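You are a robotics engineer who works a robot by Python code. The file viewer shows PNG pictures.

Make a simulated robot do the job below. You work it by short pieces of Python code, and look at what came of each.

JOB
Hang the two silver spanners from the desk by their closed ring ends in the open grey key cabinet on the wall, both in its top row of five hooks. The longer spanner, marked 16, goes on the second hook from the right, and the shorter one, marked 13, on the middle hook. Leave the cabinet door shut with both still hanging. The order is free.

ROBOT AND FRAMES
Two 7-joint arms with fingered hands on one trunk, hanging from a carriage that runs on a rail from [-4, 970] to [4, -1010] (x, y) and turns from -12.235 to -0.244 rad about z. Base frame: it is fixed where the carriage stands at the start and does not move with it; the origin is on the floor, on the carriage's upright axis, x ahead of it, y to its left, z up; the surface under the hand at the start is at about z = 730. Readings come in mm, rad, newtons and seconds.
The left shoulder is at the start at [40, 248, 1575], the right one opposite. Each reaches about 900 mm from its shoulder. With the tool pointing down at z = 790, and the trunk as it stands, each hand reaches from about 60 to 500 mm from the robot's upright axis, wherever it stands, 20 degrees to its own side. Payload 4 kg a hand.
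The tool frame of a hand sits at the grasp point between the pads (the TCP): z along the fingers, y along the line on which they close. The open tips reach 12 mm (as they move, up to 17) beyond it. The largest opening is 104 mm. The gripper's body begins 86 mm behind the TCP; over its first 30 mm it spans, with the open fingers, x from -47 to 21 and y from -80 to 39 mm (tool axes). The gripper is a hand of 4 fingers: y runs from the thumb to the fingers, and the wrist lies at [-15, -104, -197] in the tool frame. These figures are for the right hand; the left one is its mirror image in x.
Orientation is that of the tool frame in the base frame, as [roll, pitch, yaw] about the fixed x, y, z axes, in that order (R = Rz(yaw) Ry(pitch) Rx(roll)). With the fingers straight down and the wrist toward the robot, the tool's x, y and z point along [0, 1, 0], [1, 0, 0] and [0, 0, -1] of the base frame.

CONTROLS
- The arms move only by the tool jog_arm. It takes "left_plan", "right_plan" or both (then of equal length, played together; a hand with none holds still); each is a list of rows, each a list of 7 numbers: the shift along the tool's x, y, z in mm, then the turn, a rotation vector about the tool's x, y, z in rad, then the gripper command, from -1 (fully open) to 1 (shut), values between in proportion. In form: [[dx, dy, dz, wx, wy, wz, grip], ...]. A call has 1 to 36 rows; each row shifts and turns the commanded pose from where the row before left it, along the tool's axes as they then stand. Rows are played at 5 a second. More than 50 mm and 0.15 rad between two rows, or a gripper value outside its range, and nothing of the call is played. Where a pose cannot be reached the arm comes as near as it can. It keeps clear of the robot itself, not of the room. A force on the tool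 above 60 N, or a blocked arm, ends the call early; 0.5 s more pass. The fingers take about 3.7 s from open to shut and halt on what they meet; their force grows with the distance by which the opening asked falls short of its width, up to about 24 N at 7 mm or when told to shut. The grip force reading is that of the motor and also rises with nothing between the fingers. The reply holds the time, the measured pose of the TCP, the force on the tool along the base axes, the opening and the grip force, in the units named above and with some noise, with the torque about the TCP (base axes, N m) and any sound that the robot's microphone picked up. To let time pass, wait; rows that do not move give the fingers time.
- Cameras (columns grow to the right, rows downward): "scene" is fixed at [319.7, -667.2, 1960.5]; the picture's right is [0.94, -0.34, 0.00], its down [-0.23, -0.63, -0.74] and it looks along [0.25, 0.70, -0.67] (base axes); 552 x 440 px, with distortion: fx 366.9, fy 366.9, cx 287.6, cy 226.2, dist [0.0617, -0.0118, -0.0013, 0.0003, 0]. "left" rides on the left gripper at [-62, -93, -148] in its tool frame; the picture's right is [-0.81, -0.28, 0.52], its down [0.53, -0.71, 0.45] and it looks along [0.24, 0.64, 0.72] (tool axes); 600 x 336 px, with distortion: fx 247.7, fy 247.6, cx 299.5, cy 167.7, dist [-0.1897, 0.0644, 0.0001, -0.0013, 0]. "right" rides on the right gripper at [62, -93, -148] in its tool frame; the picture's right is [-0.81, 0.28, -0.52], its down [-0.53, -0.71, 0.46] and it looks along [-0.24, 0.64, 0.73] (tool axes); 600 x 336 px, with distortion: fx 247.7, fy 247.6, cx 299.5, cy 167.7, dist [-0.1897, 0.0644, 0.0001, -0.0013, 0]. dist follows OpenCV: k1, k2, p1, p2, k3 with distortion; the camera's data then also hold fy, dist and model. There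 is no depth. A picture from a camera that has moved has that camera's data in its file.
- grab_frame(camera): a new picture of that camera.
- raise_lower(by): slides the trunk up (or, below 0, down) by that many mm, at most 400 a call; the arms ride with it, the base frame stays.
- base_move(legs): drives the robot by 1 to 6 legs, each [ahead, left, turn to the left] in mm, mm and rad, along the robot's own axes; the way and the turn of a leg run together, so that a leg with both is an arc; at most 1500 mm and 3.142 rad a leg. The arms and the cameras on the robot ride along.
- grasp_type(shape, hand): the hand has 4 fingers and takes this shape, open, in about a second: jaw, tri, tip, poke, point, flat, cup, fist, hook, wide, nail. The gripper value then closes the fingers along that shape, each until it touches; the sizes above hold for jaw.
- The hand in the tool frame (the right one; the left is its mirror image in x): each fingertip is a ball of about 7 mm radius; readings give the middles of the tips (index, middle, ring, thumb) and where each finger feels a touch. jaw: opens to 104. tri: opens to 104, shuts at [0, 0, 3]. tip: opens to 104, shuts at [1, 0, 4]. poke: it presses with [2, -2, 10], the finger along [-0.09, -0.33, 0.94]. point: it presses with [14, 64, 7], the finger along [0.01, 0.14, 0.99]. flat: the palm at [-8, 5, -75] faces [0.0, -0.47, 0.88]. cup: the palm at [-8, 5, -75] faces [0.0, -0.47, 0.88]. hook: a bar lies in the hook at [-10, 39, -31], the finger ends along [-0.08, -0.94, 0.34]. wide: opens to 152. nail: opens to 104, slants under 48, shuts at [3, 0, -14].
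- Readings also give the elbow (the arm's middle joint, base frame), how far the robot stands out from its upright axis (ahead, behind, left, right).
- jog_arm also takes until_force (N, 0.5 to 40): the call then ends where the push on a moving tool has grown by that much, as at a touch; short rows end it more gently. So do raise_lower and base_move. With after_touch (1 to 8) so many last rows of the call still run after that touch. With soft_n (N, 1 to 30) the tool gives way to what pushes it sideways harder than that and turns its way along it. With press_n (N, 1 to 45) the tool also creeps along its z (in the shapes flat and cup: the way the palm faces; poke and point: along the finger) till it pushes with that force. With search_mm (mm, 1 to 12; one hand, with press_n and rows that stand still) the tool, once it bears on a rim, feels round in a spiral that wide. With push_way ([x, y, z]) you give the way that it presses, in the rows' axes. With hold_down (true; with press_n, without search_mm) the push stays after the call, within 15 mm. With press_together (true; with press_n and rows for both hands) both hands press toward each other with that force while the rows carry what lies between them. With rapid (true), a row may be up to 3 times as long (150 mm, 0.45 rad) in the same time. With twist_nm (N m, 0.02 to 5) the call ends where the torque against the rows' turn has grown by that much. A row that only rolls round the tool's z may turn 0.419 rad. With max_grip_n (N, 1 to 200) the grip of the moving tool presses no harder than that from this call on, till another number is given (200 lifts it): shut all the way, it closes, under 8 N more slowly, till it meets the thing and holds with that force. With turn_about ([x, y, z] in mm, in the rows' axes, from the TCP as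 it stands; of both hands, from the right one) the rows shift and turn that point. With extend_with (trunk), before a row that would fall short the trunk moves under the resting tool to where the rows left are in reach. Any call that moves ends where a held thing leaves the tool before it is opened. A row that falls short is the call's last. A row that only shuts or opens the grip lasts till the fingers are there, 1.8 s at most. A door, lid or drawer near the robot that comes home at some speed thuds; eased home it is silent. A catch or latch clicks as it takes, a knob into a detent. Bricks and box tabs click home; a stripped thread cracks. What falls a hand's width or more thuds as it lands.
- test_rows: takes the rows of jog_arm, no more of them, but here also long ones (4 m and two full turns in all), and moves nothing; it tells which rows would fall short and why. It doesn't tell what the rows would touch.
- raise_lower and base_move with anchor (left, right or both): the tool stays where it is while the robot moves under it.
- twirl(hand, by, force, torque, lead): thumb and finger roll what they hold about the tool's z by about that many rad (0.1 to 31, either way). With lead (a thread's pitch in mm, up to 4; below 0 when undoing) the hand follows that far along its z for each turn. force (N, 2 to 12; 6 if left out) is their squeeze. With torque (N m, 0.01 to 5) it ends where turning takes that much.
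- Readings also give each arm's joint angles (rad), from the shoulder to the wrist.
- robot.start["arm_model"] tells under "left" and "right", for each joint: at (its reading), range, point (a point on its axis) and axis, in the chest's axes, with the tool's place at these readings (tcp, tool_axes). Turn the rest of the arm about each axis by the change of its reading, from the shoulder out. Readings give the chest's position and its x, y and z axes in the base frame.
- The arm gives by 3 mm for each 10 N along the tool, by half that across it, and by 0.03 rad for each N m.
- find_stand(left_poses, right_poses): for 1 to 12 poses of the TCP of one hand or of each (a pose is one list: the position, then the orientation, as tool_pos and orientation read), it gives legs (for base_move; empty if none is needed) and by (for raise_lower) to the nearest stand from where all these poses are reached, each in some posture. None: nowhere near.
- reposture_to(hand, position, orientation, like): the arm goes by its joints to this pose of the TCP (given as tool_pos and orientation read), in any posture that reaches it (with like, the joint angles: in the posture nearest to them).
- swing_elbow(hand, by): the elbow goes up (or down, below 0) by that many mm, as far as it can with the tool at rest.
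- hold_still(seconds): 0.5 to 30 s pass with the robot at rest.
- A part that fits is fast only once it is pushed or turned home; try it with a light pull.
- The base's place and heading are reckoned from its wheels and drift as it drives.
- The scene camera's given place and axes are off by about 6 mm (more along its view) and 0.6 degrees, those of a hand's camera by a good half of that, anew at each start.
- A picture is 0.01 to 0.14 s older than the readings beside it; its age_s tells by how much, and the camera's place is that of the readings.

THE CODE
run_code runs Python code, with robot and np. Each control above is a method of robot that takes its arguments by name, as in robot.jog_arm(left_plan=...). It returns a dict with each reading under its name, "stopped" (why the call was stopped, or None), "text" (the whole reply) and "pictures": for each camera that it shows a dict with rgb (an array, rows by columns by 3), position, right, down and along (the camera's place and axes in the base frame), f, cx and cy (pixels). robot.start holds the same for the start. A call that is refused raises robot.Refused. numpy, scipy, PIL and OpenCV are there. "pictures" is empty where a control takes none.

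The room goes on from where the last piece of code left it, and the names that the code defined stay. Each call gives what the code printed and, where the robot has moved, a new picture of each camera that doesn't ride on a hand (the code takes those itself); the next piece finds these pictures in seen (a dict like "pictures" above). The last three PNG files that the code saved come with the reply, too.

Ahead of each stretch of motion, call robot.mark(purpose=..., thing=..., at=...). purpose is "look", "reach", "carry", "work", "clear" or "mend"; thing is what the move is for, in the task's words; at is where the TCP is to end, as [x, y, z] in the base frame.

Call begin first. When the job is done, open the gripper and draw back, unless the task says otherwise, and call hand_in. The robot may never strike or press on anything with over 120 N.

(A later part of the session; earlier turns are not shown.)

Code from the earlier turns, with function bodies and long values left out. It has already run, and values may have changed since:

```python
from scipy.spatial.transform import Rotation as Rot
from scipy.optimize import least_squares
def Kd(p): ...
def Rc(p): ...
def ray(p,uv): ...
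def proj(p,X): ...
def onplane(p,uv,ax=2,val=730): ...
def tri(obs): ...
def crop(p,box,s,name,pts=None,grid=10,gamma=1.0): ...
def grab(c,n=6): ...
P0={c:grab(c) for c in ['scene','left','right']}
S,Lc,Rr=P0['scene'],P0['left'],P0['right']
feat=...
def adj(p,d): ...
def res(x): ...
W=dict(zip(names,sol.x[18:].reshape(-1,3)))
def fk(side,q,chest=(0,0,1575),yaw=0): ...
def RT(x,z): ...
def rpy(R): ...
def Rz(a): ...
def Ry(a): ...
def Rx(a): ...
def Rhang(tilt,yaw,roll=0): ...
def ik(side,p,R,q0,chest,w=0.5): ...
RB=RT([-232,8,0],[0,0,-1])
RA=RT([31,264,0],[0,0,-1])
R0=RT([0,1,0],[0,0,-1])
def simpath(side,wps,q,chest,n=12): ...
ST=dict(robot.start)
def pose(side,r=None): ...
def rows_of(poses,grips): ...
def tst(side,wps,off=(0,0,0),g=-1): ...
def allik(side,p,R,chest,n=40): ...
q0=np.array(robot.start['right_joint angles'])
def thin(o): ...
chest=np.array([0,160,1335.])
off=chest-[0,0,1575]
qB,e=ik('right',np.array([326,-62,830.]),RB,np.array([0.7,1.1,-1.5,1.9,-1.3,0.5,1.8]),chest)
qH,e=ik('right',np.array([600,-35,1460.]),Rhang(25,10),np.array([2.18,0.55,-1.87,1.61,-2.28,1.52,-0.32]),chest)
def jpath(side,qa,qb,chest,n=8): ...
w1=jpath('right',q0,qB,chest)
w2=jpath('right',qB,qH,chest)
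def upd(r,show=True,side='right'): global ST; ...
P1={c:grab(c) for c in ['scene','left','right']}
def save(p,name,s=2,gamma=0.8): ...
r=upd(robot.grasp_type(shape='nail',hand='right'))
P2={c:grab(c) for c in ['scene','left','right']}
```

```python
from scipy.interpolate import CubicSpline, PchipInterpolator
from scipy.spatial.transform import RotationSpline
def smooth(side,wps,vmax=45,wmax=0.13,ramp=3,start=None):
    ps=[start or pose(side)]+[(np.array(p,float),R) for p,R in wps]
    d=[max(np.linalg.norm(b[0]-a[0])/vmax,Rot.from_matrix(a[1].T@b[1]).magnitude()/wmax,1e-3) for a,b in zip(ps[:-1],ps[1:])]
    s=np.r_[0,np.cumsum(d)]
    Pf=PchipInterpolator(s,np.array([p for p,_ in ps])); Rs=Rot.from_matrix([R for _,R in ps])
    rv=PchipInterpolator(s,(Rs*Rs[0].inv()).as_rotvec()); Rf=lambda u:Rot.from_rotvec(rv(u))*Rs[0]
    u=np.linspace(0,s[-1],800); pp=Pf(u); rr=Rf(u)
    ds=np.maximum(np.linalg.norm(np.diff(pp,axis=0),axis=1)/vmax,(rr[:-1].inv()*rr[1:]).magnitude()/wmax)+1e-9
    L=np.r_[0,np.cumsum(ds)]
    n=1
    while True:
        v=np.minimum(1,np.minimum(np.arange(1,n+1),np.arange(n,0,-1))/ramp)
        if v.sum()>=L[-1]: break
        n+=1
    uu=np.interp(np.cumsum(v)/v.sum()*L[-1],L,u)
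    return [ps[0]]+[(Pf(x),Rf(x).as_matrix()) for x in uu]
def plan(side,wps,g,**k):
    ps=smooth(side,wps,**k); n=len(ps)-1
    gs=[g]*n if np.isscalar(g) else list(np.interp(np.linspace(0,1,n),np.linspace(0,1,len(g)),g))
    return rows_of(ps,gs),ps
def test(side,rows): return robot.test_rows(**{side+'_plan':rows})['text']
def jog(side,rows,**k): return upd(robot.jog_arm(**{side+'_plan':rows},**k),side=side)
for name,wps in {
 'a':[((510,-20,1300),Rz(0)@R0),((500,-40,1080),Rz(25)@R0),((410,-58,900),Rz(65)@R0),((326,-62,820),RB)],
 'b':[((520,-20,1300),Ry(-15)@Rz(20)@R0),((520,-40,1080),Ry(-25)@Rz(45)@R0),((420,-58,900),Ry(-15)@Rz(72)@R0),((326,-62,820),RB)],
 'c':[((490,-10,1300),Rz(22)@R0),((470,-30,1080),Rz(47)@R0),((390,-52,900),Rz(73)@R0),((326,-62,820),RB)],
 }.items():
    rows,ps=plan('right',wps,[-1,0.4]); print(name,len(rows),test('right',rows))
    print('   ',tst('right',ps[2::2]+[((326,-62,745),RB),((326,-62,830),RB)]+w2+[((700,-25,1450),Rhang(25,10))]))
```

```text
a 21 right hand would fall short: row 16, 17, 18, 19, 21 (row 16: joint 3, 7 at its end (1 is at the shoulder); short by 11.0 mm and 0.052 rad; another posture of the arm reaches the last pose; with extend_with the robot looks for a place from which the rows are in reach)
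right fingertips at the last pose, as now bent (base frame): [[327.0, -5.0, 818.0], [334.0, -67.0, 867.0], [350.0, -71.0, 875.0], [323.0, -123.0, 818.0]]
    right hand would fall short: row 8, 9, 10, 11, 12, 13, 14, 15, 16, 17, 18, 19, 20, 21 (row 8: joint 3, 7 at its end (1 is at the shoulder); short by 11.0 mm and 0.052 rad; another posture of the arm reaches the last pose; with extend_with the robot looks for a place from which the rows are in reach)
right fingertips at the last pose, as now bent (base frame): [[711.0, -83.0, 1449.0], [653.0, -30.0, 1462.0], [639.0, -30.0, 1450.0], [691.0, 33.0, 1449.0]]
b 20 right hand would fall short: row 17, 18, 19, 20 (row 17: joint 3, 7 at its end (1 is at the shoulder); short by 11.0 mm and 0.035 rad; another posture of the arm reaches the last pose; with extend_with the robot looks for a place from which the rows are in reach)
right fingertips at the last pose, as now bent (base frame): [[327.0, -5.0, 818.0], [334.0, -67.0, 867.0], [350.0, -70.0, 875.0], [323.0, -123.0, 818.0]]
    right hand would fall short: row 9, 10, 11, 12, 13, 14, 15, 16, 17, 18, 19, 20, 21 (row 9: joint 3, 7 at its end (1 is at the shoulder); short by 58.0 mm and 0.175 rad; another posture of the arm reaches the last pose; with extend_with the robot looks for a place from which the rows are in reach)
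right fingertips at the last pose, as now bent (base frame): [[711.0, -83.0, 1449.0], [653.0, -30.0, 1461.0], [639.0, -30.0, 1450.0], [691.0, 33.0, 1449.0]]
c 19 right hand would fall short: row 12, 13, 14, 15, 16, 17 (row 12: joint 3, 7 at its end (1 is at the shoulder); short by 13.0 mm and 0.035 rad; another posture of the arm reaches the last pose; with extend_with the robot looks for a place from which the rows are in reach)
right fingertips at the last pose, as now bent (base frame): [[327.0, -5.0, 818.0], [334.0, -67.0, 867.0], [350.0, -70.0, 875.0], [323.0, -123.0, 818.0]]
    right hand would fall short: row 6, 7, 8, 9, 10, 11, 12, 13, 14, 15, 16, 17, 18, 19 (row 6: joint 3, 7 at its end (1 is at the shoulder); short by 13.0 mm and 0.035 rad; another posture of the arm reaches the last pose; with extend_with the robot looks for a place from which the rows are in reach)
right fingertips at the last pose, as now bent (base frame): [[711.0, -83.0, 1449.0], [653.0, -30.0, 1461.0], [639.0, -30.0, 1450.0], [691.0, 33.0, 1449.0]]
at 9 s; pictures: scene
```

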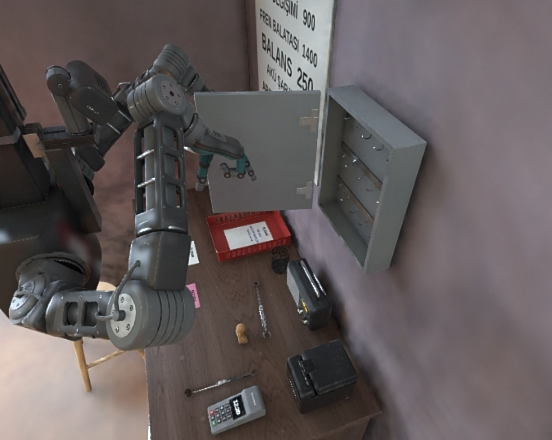

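```python
wps=[((485,5,1300),R0),((505,40,1020),Rz(-3)@R0),((524,145,865),RA),((530,180,815),RA)]
rows,ps=plan('right',wps,[-1,0.4,0.4]); t=test('right',rows); print(len(rows),t)
for p,R in ps: print(p.round(),end=' ')
if t.startswith('every'):
    robot.mark(purpose='reach',thing='longer spanner marked 16',at=[530,180,730])
    r=jog('right',rows)
    P3={c:grab(c) for c in ['scene','left','right']}; T3=pose('right')
    save(P3['left'],'a.png'); save(P3['right'],'b.png')
```

```text
19 every row is in reach
right fingertips at the last pose, as now bent (base frame): [[587.0, 172.0, 813.0], [524.0, 171.0, 862.0], [519.0, 155.0, 870.0], [469.0, 186.0, 813.0]]
[ 430.    0. 1490.] [ 435.    0. 1476.] [ 445.    0. 1450.] [ 460.    1. 1409.] [ 472.    2. 1368.] [ 481.    4. 1326.] [ 487.    6. 1283.] [ 491.    8. 1240.] [ 494.   12. 1197.] [ 496.   17. 1154.] [ 499.   23. 1112.] [ 501.   30. 1069.] [ 504.   38. 1027.] [508.  53. 987.] [513.  76. 951.] [517. 103. 918.] [522. 130. 885.] [526. 155. 850.] [529. 172. 827.] [530. 180. 815.] stopped None | pos [528.5, 178.2, 814.0] rpy [-3.141, -0.002, 1.455] F [0.6, -0.7, -0.1] T [0.04, -0.02, -0.01] w 30.9 gf 0.1
  q [1.124, 0.171, -1.923, 1.342, -2.677, 1.122, -1.344] elbow [322.6, -116.0, 1187.6] chest [-0.4, 161.5, 1336.7] tips [[2.8, 23.8, -13.9], [-9.4, -3.9, -47.0], [-25.2, -6.7, -56.0], [1.7, -23.3, -14.9]]
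   right joints allow a turn about the tool's z of [1.396, -1.222]
at 15 s; pictures: scene, a.png, b.png
```

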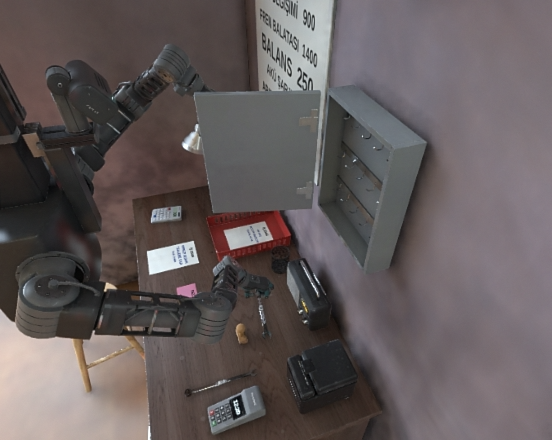

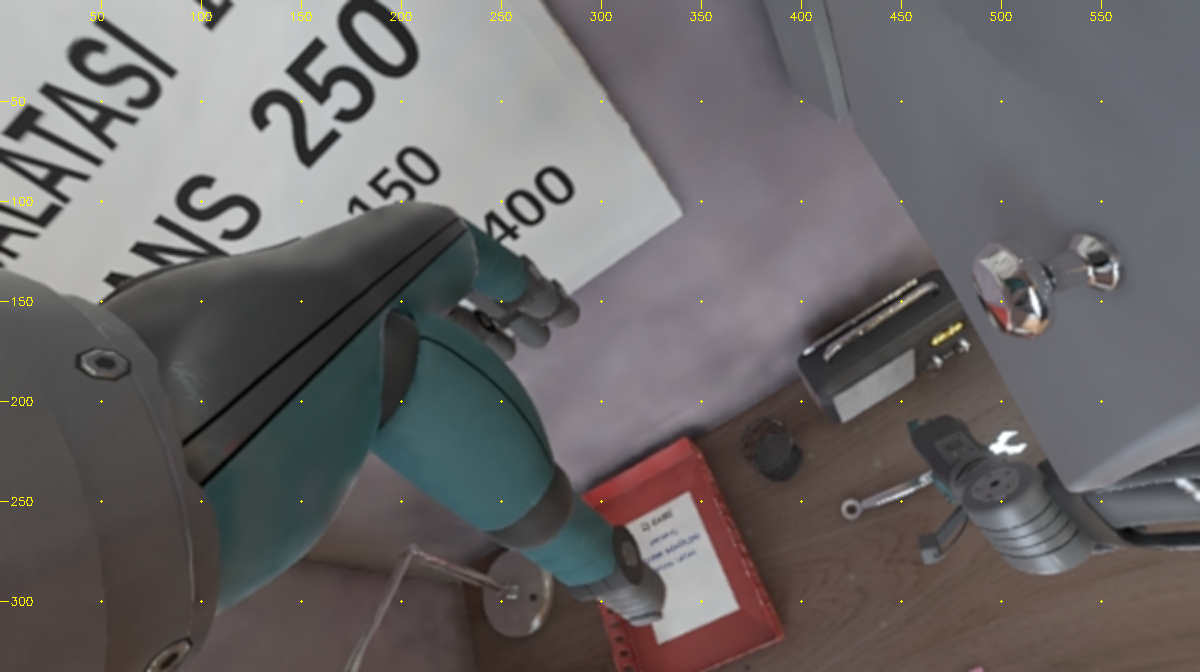

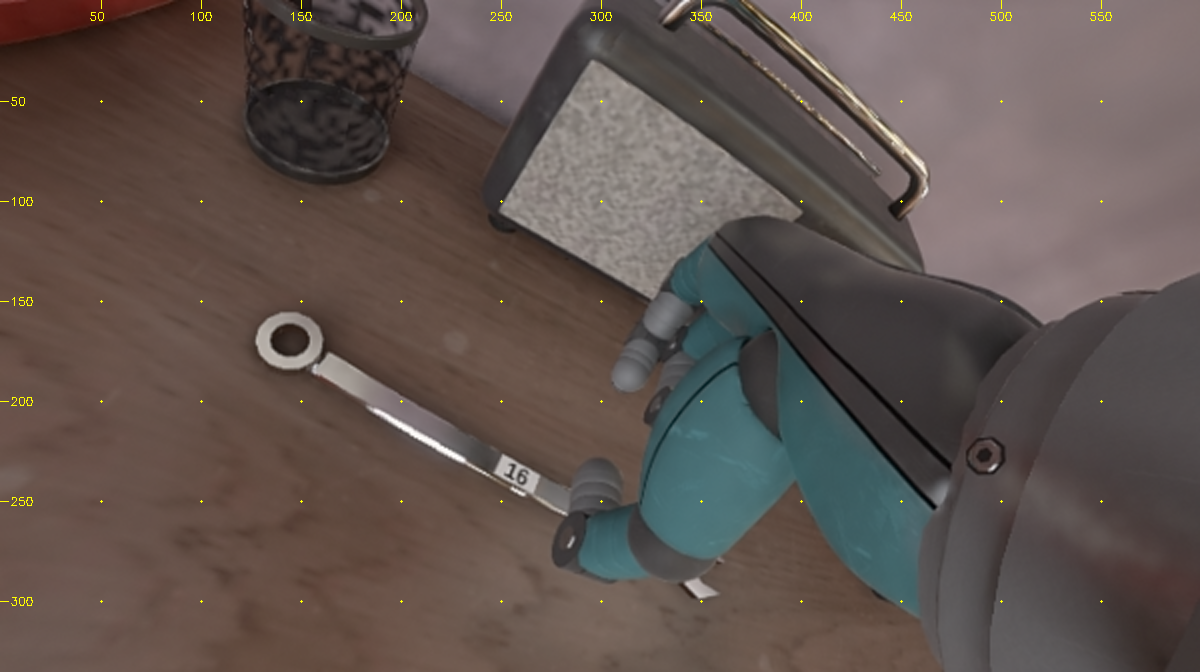

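```python
crop(P3['right'],(115,140,335,270),6,'a.png',gamma=0.75)
crop(P2['right'],(100,190,250,336),7,'b.png',gamma=0.75)
crop(P2['right'],(280,0,490,125),6,'c.png',gamma=0.75)
print(proj(P3['right'],[T3[0]+T3[1]@np.array(t) for t in ST['right_fingertips']]))
```

```text
[[315.084 180.424]
 [350.71  202.022]
 [379.301 213.151]
 [299.805 235.146]]
at 15 s; pictures: a.png, b.png, c.png
```

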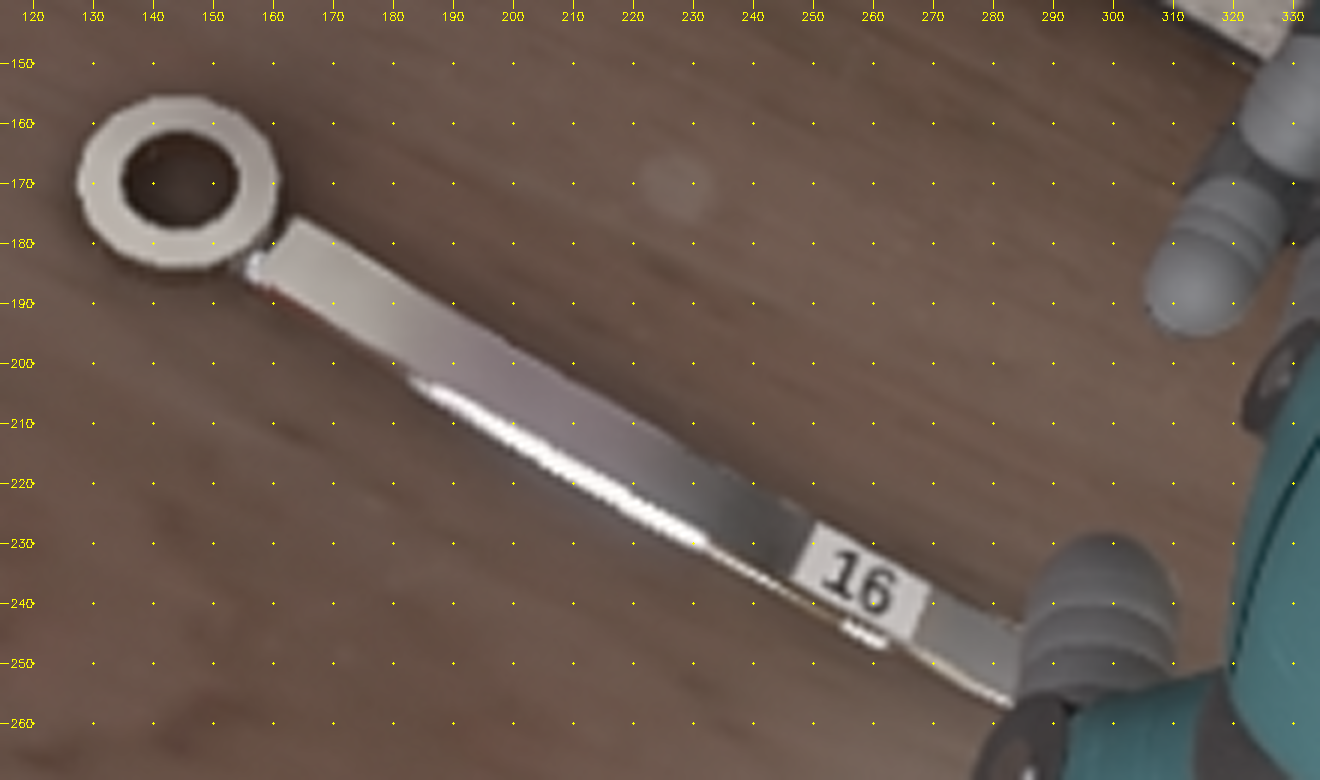

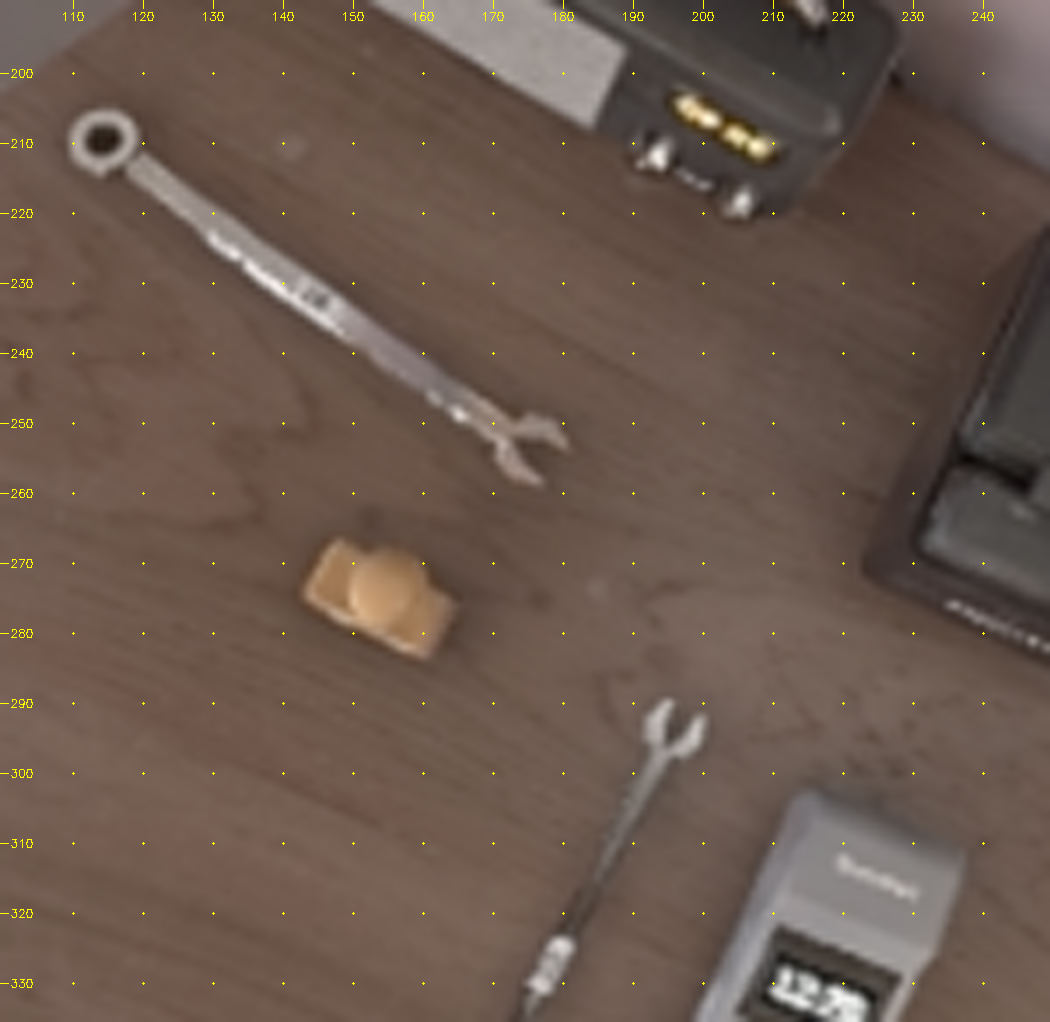

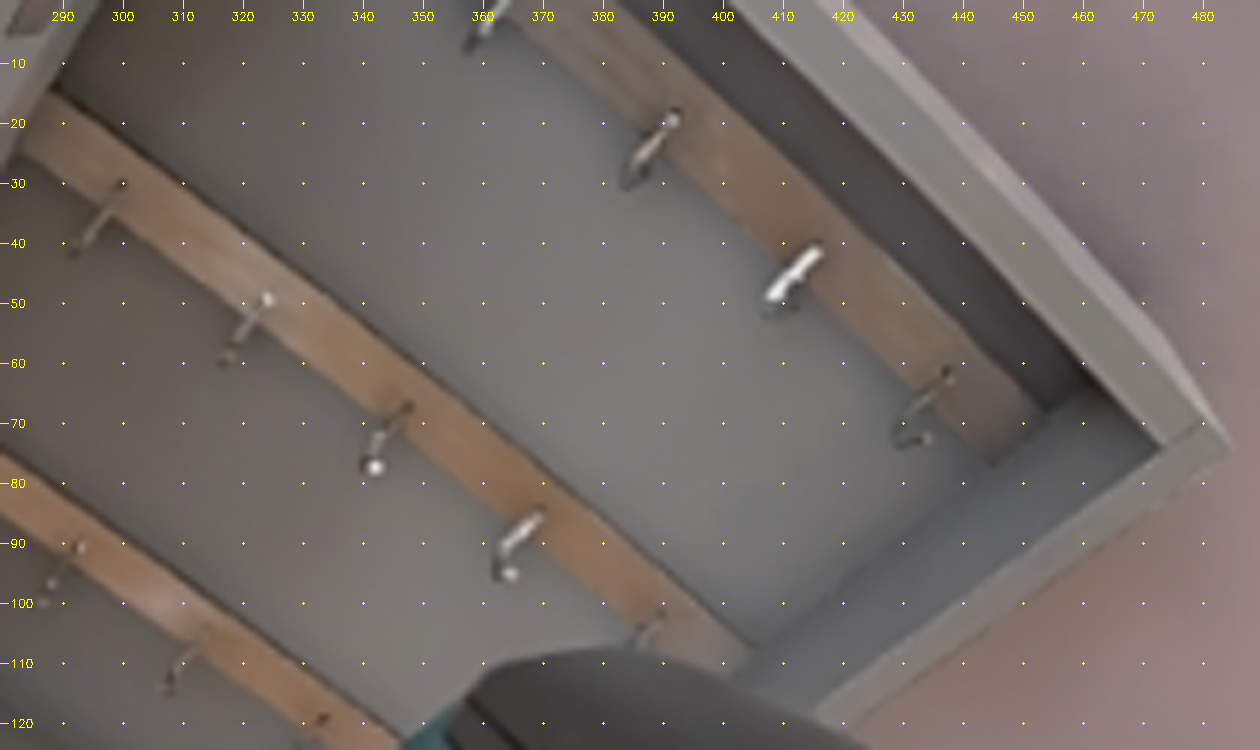

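```python
crop(P1['right'],(195,40,365,215),6,'d.png',gamma=0.75)
crop(P2['left'],(410,100,600,280),6,'e.png',gamma=0.75)
crop(P1['right'],(90,200,260,336),6,'f.png',gamma=0.75)
```

```text
at 15 s; pictures: d.png, e.png, f.png
```

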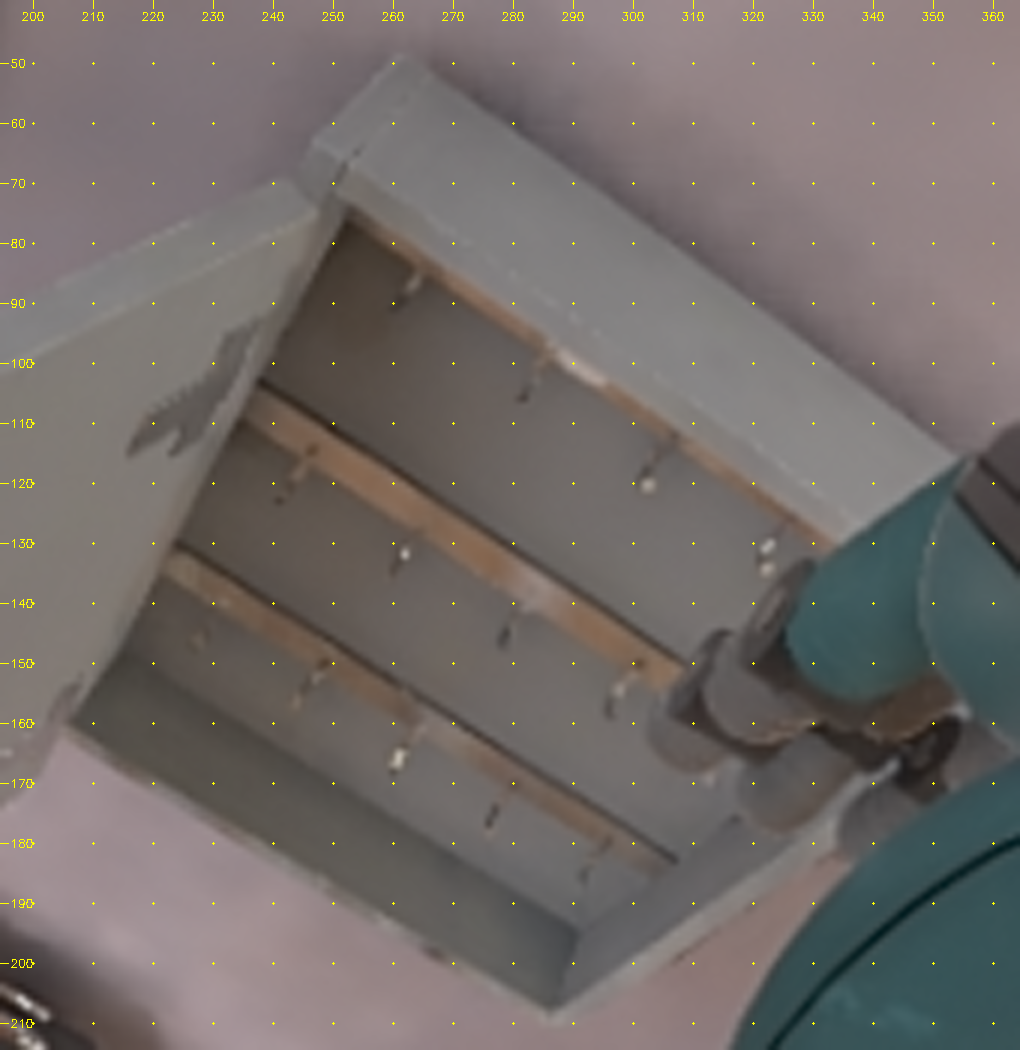

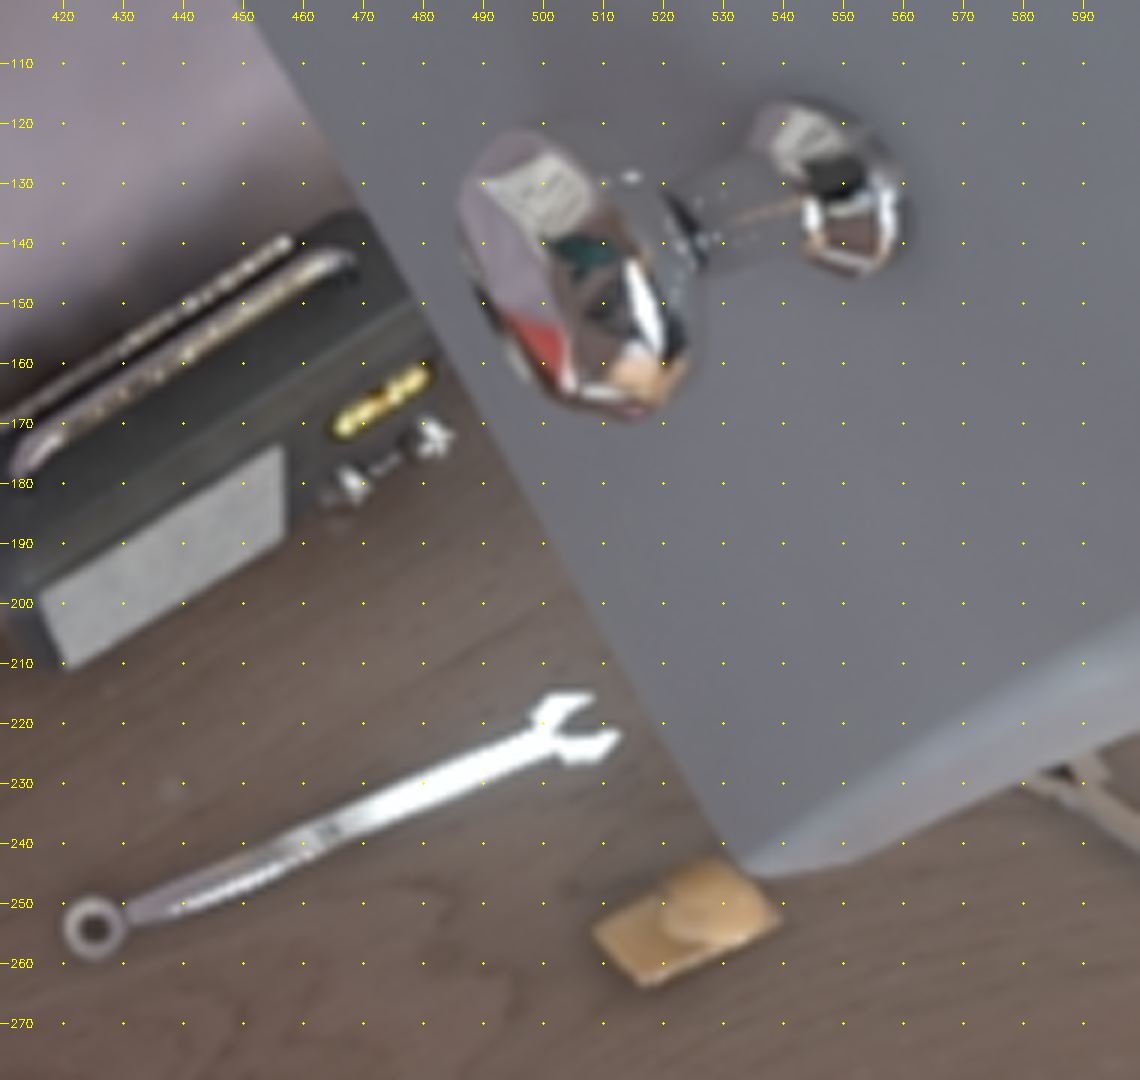

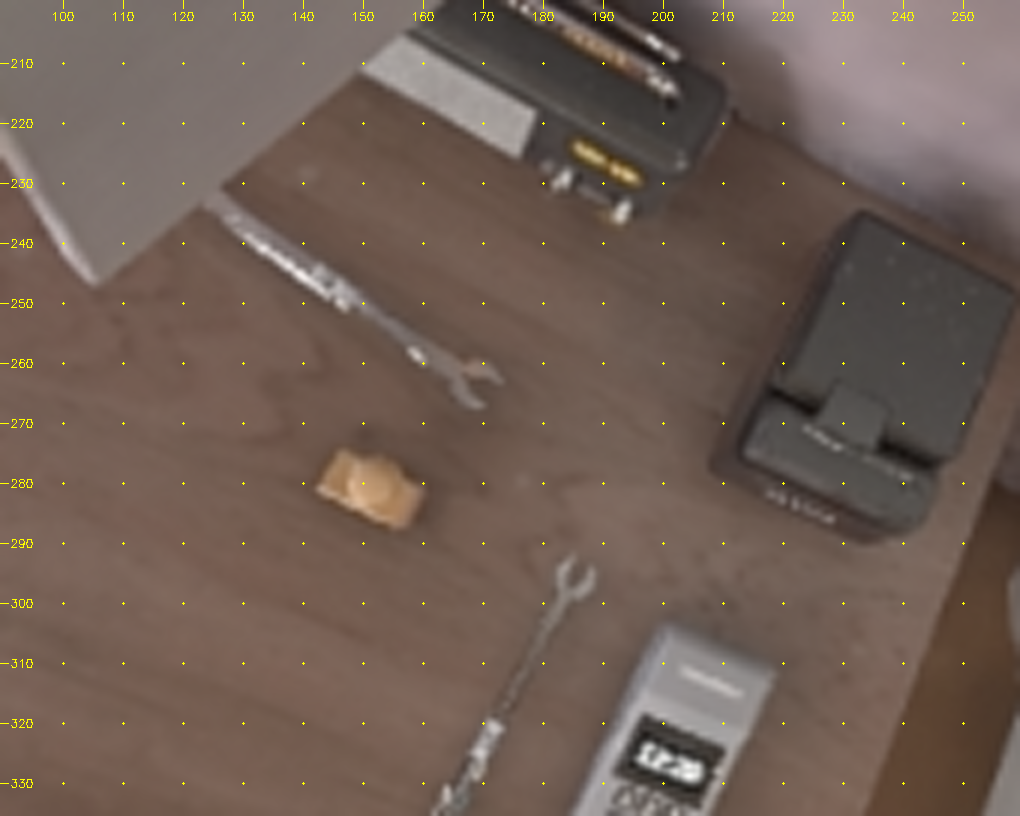

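```python
V={'S':P0['scene'],'L0':P0['left'],'R0':P0['right'],'R1':P1['right'],'L1':P1['left'],'R2':P2['right'],'L2':P2['left'],'R3':P3['right']}
OB={k:{({id(S):'S',id(Lc):'L0',id(Rr):'R0'}[id(p)]):uv for p,uv in v} for k,v in feat.items()}
def add(k,**kw): OB.setdefault(k,{}).update(kw)
add('A_ring',R2=(114.2,209.4),L2=(425.2,254.2),R3=(144.5,169.3))
add('spot2',R1=(141,228.5),R2=(141,210.7),L2=(437.8,231),R3=(227,170.5))
add('spot1',R1=(176.5,279.5),R2=(185,273.3))
add('A_label',R3=(258,236.5),R2=(144.6,232.1),L2=(464,237.8))
add('stamp',R1=(151.7,279.7),R2=(155,273.3),L2=(528.5,251))
add('knob1',R1=(183,229.3),R2=(193.3,211.7),L2=(468.3,180.3))
add('knob2',R1=(193,234.5),R2=(205.3,218.3),L2=(481.7,172.5))
add('TLf',R1=(246.3,62.7)); add('TLb',R1=(262,48)); add('TRf',R2=(485,73.5)); add('BRf',R1=(287,210))
add('BRin_back',R1=(290.7,194.5))
add('h3',R1=(302.5,120.3)); add('h4',R1=(322.3,134.3)); add('h5',R2=(434,72.5))
add('m3',R2=(342,77.3)); add('m4',R2=(364.5,95)); add('m2',R2=(317.5,58.5))
add('m3base',R2=(347.2,67.5),L0=(404,66.7),R0=(228,102),S=(364.5,171))
add('m5base',L0=(448.2,36.5),R0=(265.6,126.3))
add('doorBin_f',R1=(105.3,247))
OB.pop('doorTin_f')
def cadj(p,d,e=None):
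    Rm=Rc(p).T; q=adj(p,np.r_[Rm@d[:3],Rm@d[3:]])
    return q if e is None else adj(q,e)
def BA(extra=None):
    global CAL,W,VE
    nm=[k for k in OB if len(OB[k])>1]; vs=[v for v in V if v!='S']
    X0=np.array([tri([(V[v],uv) for v,uv in OB[k].items()])[0] for k in nm])
    idx={v:[i for i,k in enumerate(nm) if v in OB[k]] for v in V}
    uvs={v:np.array([OB[nm[i]][v] for i in idx[v]]) for v in V}
    n0=18+6*len(vs)
    def res(x):
        X=x[n0:].reshape(-1,3); D=dict(zip(nm,X)); r=[]
        for v in V:
            if not idx[v]: continue
            c='SLR'.index(v[0]); e=None if v=='S' else x[18+6*vs.index(v):24+6*vs.index(v)]
            r+=list(((proj(cadj(V[v],x[6*c:6*c+6],e),X[idx[v]])-uvs[v])/0.5).ravel())
        for i,s in enumerate([1,.55,.55]): r+=list(x[6*i:6*i+3]/(np.array([4,4,7])*s))+list(x[6*i+3:6*i+6]/(0.008*s))
        r+=list((x[18:n0].reshape(-1,6)/[.7,.7,.7,.001,.001,.001]).ravel())
        for k in ['spot1','spot2']: r.append((D[k][2]-DESK[0])/DESK[1])
        for a,b in [('TLf','TRf'),('TLb','TRb'),('TLf','TLb'),('h1','h5'),('h3','h4'),('m3','m4')]: r.append((D[a][2]-D[b][2])/.7)
        for a,b in [('TRf','BRf'),('TLf','BLf'),('h3','m3'),('h4','m4')]: r+=list((D[a][:2]-D[b][:2])/.7)
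        if extra: r+=extra(D)
        return np.array(r)
    xs=np.r_[np.tile([1,1,1,.002,.002,.002],3+len(vs)),np.ones(X0.size)]
    s=least_squares(res,np.r_[np.zeros(n0),X0.ravel()],loss='soft_l1',x_scale=xs,max_nfev=40)
    CAL=dict(zip(['scene','left','right'],s.x[:18].reshape(3,6))); W=dict(zip(nm,s.x[n0:].reshape(-1,3))); VE=dict(zip(vs,s.x[18:n0].reshape(-1,6)))
    print(s.cost,CAL)
DESK=[730,4]
BA()
for k in W: print(k,W[k].round(1))
c3=cadj(P3['right'],CAL['right']); c2=cadj(P2['right'],CAL['right'])
zt=W['A_label'][2]
for n,uv in [('ring',(144.5,169.3)),('ringL',(127.3,169.5)),('ringR',(161.3,169.5)),('holeL',(134.6,169.3)),('holeR',(154.4,169.3)),('lab',(250.7,226.3)),('lab',(269.7,237)),('lab',(265.6,246.2)),('lab',(246,235.4)),('neck',(163.7,175.3)),('neck',(158,185))]: print(n,onplane(c3,uv,2,zt).round(1))
for uv in [(181,253.5),(177,258.7),(172.3,252.3)]: print(onplane(c2,uv,2,zt))
print(proj(c3,[T3[0]+T3[1]@np.array(t) for t in ST['right_fingertips']]))
```

```text
39.92315474605299 {'scene': array([ 1.646, -0.177, -4.247, -0.003,  0.009, -0.009]), 'left': array([ 3.125,  1.12 ,  1.887, -0.009,  0.002,  0.005]), 'right': array([-0.342, -1.581, -1.371, -0.001, -0.003, -0.   ])}
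TLf [ 717.5  133.2 1611.1]
TLb [ 787.7  134.  1611.3]
TRf [ 719.4 -164.7 1611.1]
TRb [ 788.2 -165.6 1611.4]
BRf [ 719.7 -163.1 1249. ]
BLf [ 717.6  133.1 1249.7]
BRin_back [ 761.7 -146.3 1275.1]
h1 [ 742.4   88.9 1555.3]
h2 [ 740.5   37.8 1555.4]
h3 [ 740.8  -15.9 1556.6]
h4 [ 741.3  -68.4 1556.6]
h5 [ 742.3 -120.8 1555.8]
m2 [ 740.    36.8 1446.4]
m3 [ 741.2  -16.3 1445.7]
m4 [ 741.9  -68.8 1445.6]
doorTin_h [ 690.8  118.2 1609.5]
doorBin_h [ 690.9  118.3 1255.5]
doorBin_f [ 403.9  194.6 1255.2]
A_ring [542.4 304.1 741.8]
A_open [515.3  62.9 744. ]
B_open [425.6 -63.2 737.5]
red [ 271.1 -152.4  757.1]
green [ 270.8 -184.4  757.5]
knob1 [654.   79.9 794.9]
knob2 [655.5  33.2 790.7]
stamp [423.8  83.  797.1]
spot1 [472.7   0.3 731.7]
spot2 [586.7 234.6 731.1]
A_label [529.1 182.  738.4]
m3base [ 764.6  -15.6 1456.6]
m5base [ 766.5 -120.8 1457.2]
ring [544.  304.8 738.4]
ringL [536.6 317.3 738.4]
ringR [551.2 291.9 738.4]
holeL [539.8 312.1 738.4]
holeR [548.3 297.3 738.4]
lab [536.2 192.3 738.4]
lab [533.4 170.1 738.4]
lab [522.9 171.7 738.4]
lab [525.6 194.  738.4]
neck [547.  287.2 738.4]
neck [535.9 287.1 738.4]
[523.867  43.347 738.441]
[502.712  46.311 738.441]
[513.965  70.237 738.441]
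[[316.099 182.038]
 [351.454 203.922]
 [379.761 214.99 ]
 [300.992 236.572]]
at 15 s; pictures: none, as the robot has not moved
```

```python
def mpose(side,n=8):
    L=[robot.grab_frame(camera=side) for _ in range(n)]
    if side+'_tool_pos' not in L[0]: return pose(side)
    return np.mean([l[side+'_tool_pos'] for l in L],0),Rot.from_euler('xyz',[l[side+'_orientation'] for l in L]).mean().as_matrix()
m=mpose('right'); print(m[0],rpy(m[1]))
rows,ps=plan('right',[((529.3,180.5,729),RA)],0.5,start=m,vmax=25)
r=jog('right',rows)
r=jog('right',[[0,0,0,0,0,0,0.5]]*4,press_n=3)
print(r['text'])
P4=grab('right'); save(P4,'b.png')
```

```text
[528.5 178.2 814. ] [-3.141 -0.002  1.455]
stopped None | pos [530.3, 180.8, 730.8] rpy [-3.141, -0.002, 1.455] F [-0.3, 0.0, -0.6] T [-0.03, 0.0, 0.0] w 26.8 gf 0.1
  q [0.977, 0.04, -1.974, 1.016, -2.744, 0.946, -1.319] elbow [303.0, -72.8, 1140.6] chest [-0.5, 161.6, 1336.7] tips [[2.5, 21.3, -13.6], [-9.4, -3.9, -47.0], [-26.1, -6.9, -54.6], [2.0, -21.3, -15.0]]
   right joints allow a turn about the tool's z of [0.698, -1.396]
stopped None | pos [529.6, 180.6, 726.0] rpy [-3.141, -0.002, 1.455] F [0.1, -0.6, -0.6] T [-0.03, -0.01, 0.03] w 26.8 gf 0.0
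  q [0.967, 0.031, -1.977, 0.991, -2.749, 0.932, -1.318] elbow [297.3, -70.2, 1140.1] chest [-0.4, 161.5, 1336.7] tips [[2.5, 21.3, -13.6], [-9.4, -3.9, -47.0], [-26.1, -6.9, -54.6], [2.0, -21.3, -15.0]]
   left_mean force [-0.02, 0.05, 0.25]
   right_mean force [0.02, -0.04, -0.14]
   right joints allow a turn about the tool's z of [0.698, -1.396]
clock: 18.1
left_tool_pos: [489.2, 365.8, 1417.9]
left_orientation: [3.141, 0.002, 1.567]
left_contact_force: [0.4, 0.3, 0.6]
left_mean force: [-0.02, 0.05, 0.25]
left_ft_torque: [0.0, 0.04, -0.01]
left_width: 103.6
left_grasp_force: 0.0
left_shape: jaw
left_fingertips: [[-6.1, 57.5, 3.5], [11.1, 59.0, 3.3], [27.5, 59.7, 0.1], [-0.1, -59.5, 2.4]]
left_joint angles: [1.911, 0.899, -1.162, 1.901, 1.445, -1.787, 0.951]
left_elbow: [247.7, 646.0, 1420.1]
right_tool_pos: [529.6, 180.6, 726.0]
right_orientation: [-3.141, -0.002, 1.455]
right_contact_force: [0.1, -0.6, -0.6]
right_mean force: [0.02, -0.04, -0.14]
right_ft_torque: [-0.03, -0.01, 0.03]
right_width: 26.8
right_grasp_force: 0.0
right_shape: nail
right_fingertips: [[2.5, 21.3, -13.6], [-9.4, -3.9, -47.0], [-26.1, -6.9, -54.6], [2.0, -21.3, -15.0]]
right_joint angles: [0.967, 0.031, -1.977, 0.991, -2.749, 0.932, -1.318]
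right_elbow: [297.3, -70.2, 1140.1]
right joints allow a turn about the tool's z of: [0.698, -1.396]
trunk travel left (down, up): [-457.0, 306.0]
robot x, y, heading: [-0.4, 160.7, -0.005]
stands out: [593.0, 94.0, 563.0, 316.0]
chest position: [-0.4, 161.5, 1336.7]
chest axes: [[1.0, -0.0046, 0.0], [0.0046, 1.0, 0.0], [0.0, 0.0, 1.0]]
at 18 s; pictures: scene, b.png
```

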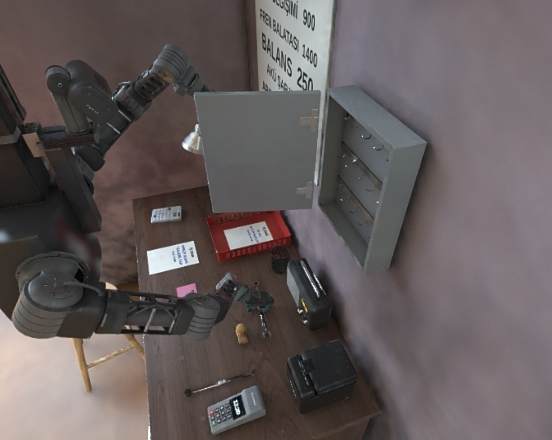

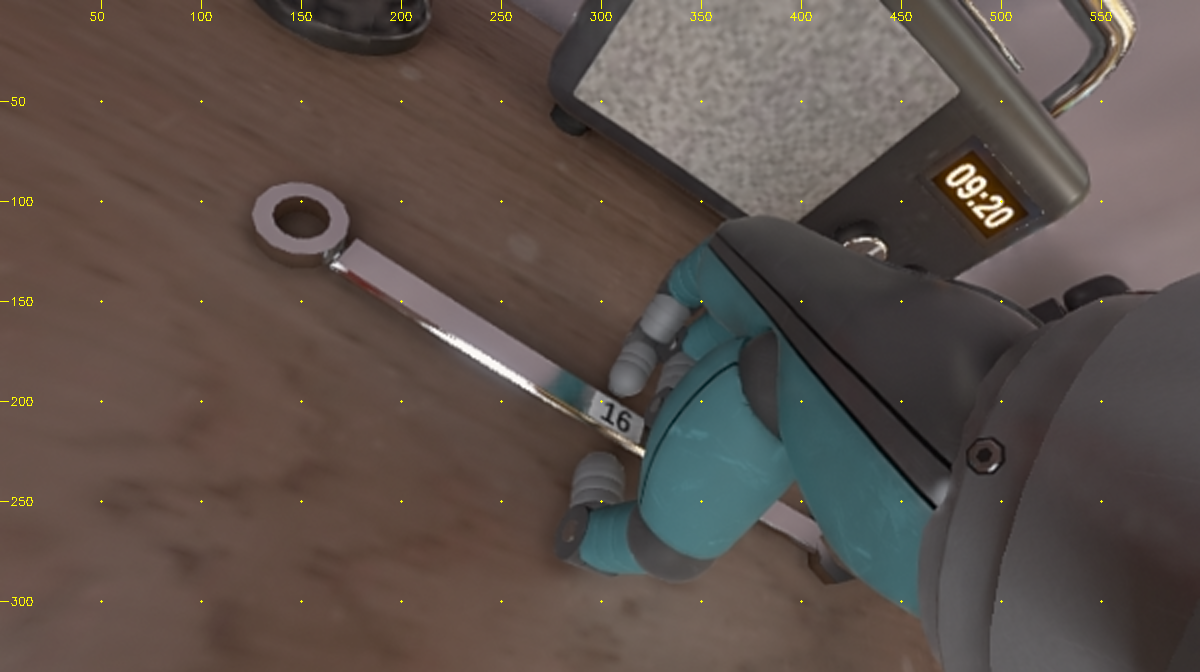

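```python
T4=pose('right')
r=jog('right',[[0,0,0,0,0,0,0.5]]*6,press_n=3)
P5=grab('right'); T5=pose('right'); crop(P5,(110,70,350,280),5,'b.png',gamma=0.75)
```

```text
stopped None | pos [530.3, 179.8, 723.2] rpy [3.141, -0.002, 1.455] F [-0.2, -0.7, 3.4] T [0.02, 0.0, 0.03] w 26.1 gf 0.0
  q [0.96, 0.023, -1.979, 0.972, -2.751, 0.922, -1.316] elbow [302.0, -62.0, 1139.8] chest [-0.2, 161.4, 1336.8] tips [[2.4, 19.8, -14.0], [-9.0, -4.2, -47.9], [-26.1, -6.9, -54.6], [2.0, -21.3, -15.0]]
   left_mean force [0.16, 0.03, 0.18]
   right_mean force [-0.08, -0.09, 1.81]
   right_touch [[6.7, 16.6, -6.7], None, None, [2.1, -21.4, -7.2]]
   right joints allow a turn about the tool's z of [0.698, -1.396]
at 20 s; pictures: scene, b.png
```

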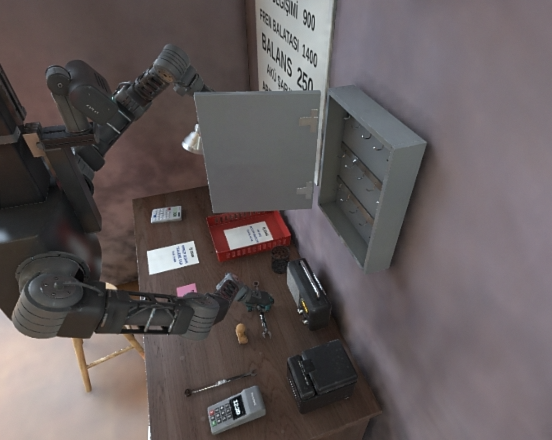

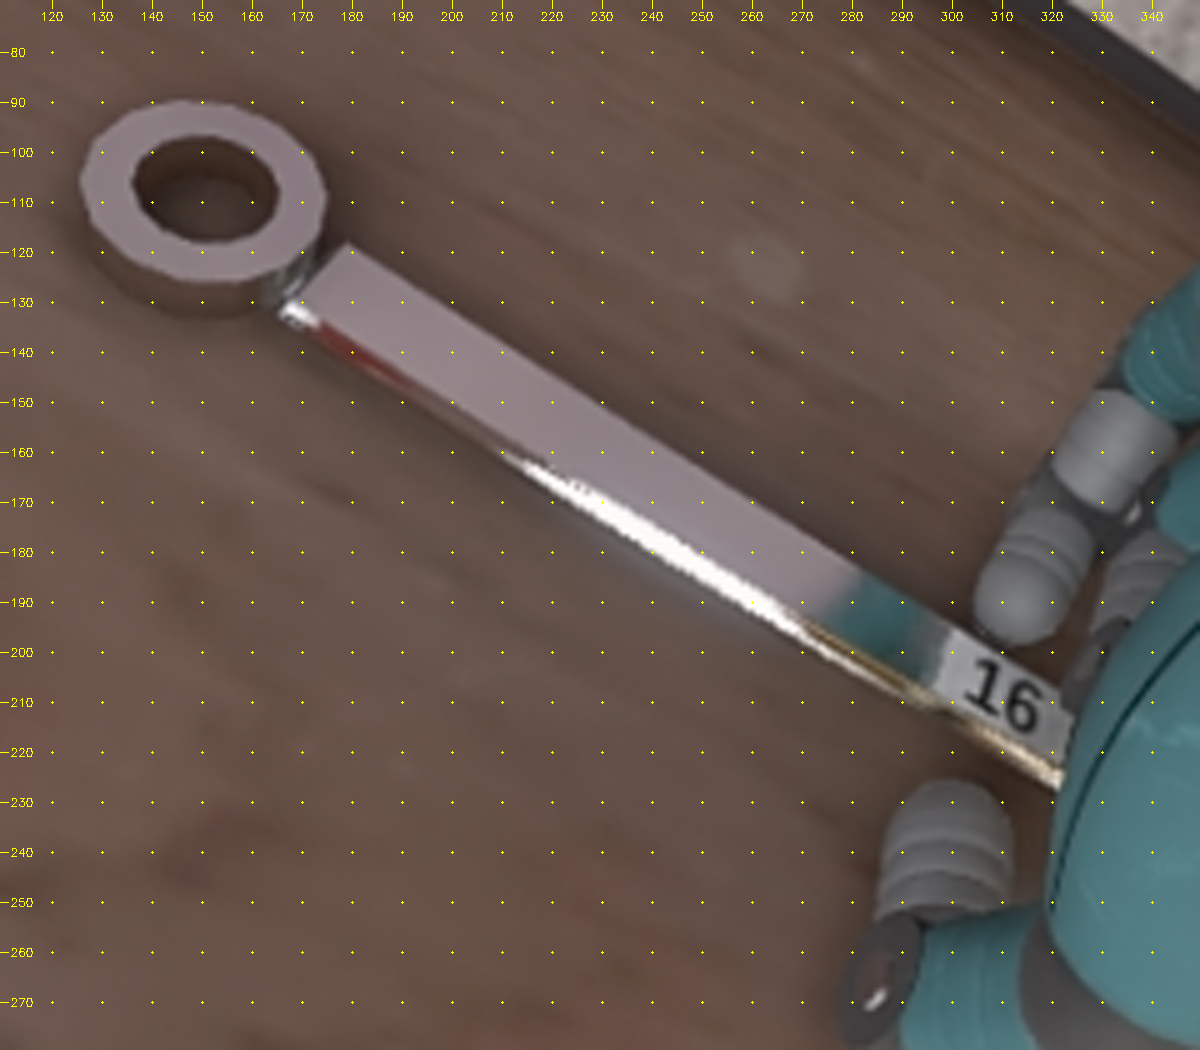

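```python
r=jog('right',[[0,0,0,0,0,0,1]]*3,press_n=3,max_grip_n=7)
P6=grab('right'); T6=pose('right'); crop(P6,(110,70,350,280),5,'b.png',gamma=0.75)
```

```text
stopped None | pos [529.0, 180.7, 723.1] rpy [3.141, -0.002, 1.455] F [-1.7, -0.5, 6.6] T [0.04, -0.05, 0.04] w 11.9 gf 6.6
  q [0.96, 0.023, -1.979, 0.974, -2.752, 0.923, -1.314] elbow [302.0, -62.0, 1139.8] chest [-0.3, 161.3, 1336.8] tips [[3.1, 12.0, -13.9], [-9.1, -3.9, -55.3], [-25.2, -7.6, -62.9], [3.5, -14.0, -15.5]]
   left_mean force [-0.06, 0.08, -0.08]
   right_mean force [-0.1, -0.88, 3.39]
   right_touch [[0.6, 9.3, -8.6], None, None, [0.1, -9.2, -10.4]]
   right joints allow a turn about the tool's z of [0.698, -1.396]
at 21 s; pictures: scene, b.png
```

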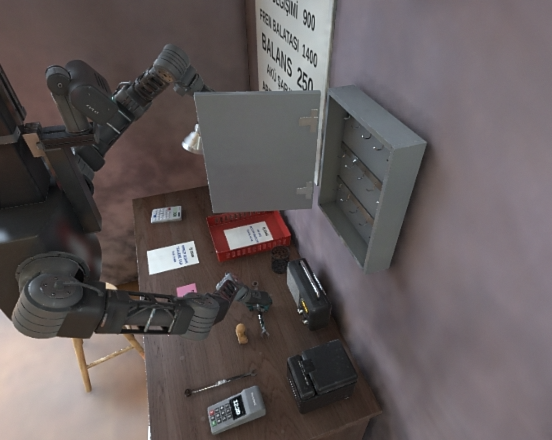

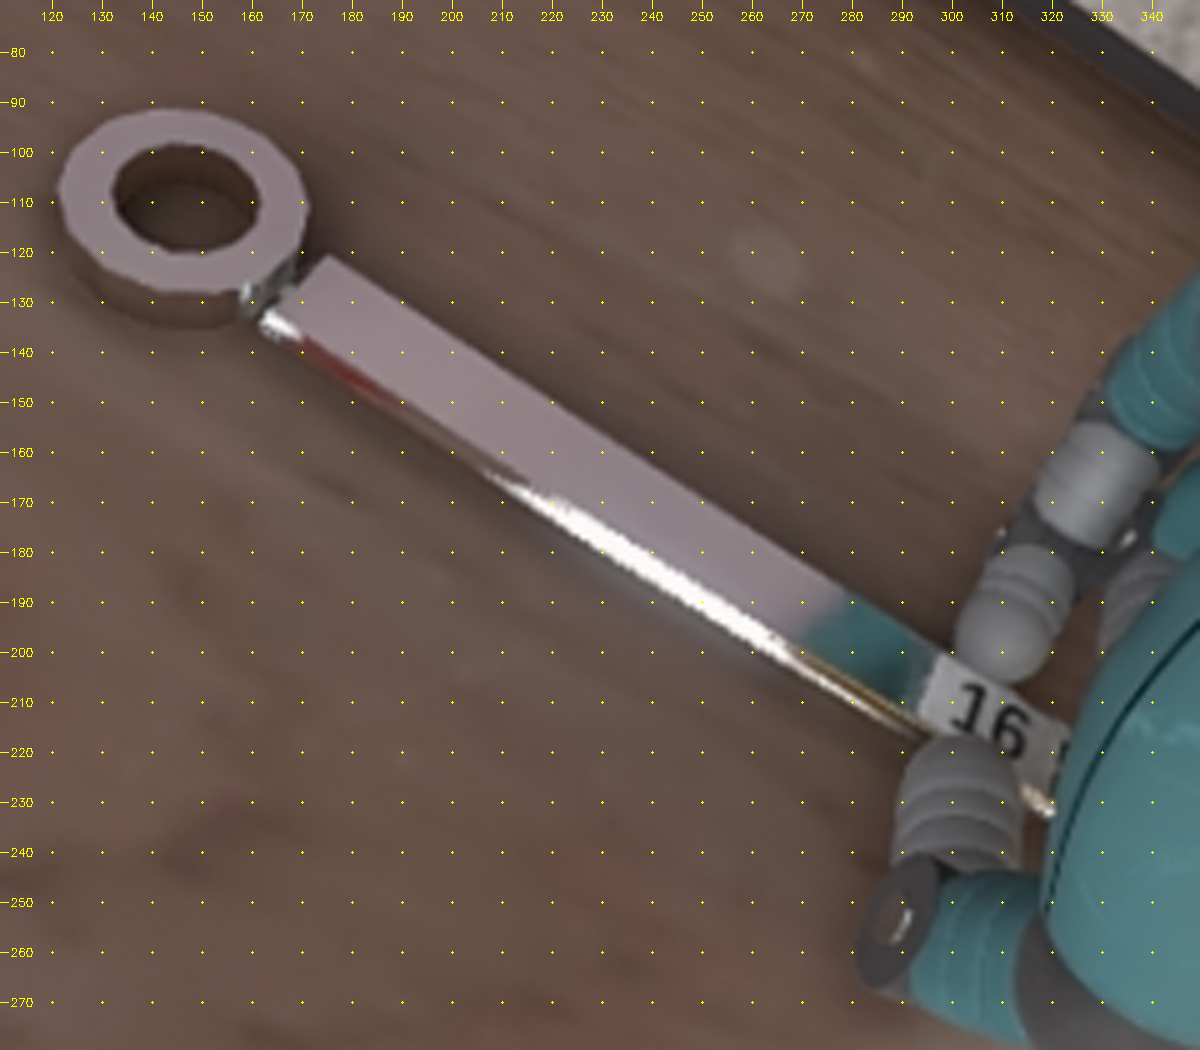

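```python
robot.mark(purpose='carry',thing='longer spanner marked 16',at=[735,-68,1420])
r=jog('right',[[0,0,-1,0,0,0,1],[0,0,-3,0,0,0,1]]+[[0,0,-8,0,0,0,1]]*4+[[0,0,0,0,0,0,1]]*2,max_grip_n=14)
P7=grab('right'); T7=pose('right'); save(P7,'b.png')
```

```text
stopped None | pos [529.4, 181.0, 756.0] rpy [-3.141, 0.0, 1.455] F [-0.8, -0.7, -2.1] T [-0.03, -0.01, 0.0] w 8.1 gf 14.1
  q [1.028, 0.082, -1.965, 1.126, -2.723, 1.004, -1.321] elbow [309.6, -85.1, 1159.9] chest [-0.5, 161.5, 1336.7] tips [[6.0, 11.8, -12.5], [-9.2, -2.1, -57.7], [-25.0, -4.9, -65.3], [3.4, -13.9, -14.3]]
   left_mean force [-0.02, -0.08, -0.15]
   right_mean force [0.33, -0.07, -1.02]
   right_touch [[2.8, 6.3, -7.4], None, None, [2.0, -9.0, -6.3]]
   right joints allow a turn about the tool's z of [0.873, -1.396]
at 23 s; pictures: scene, b.png
```

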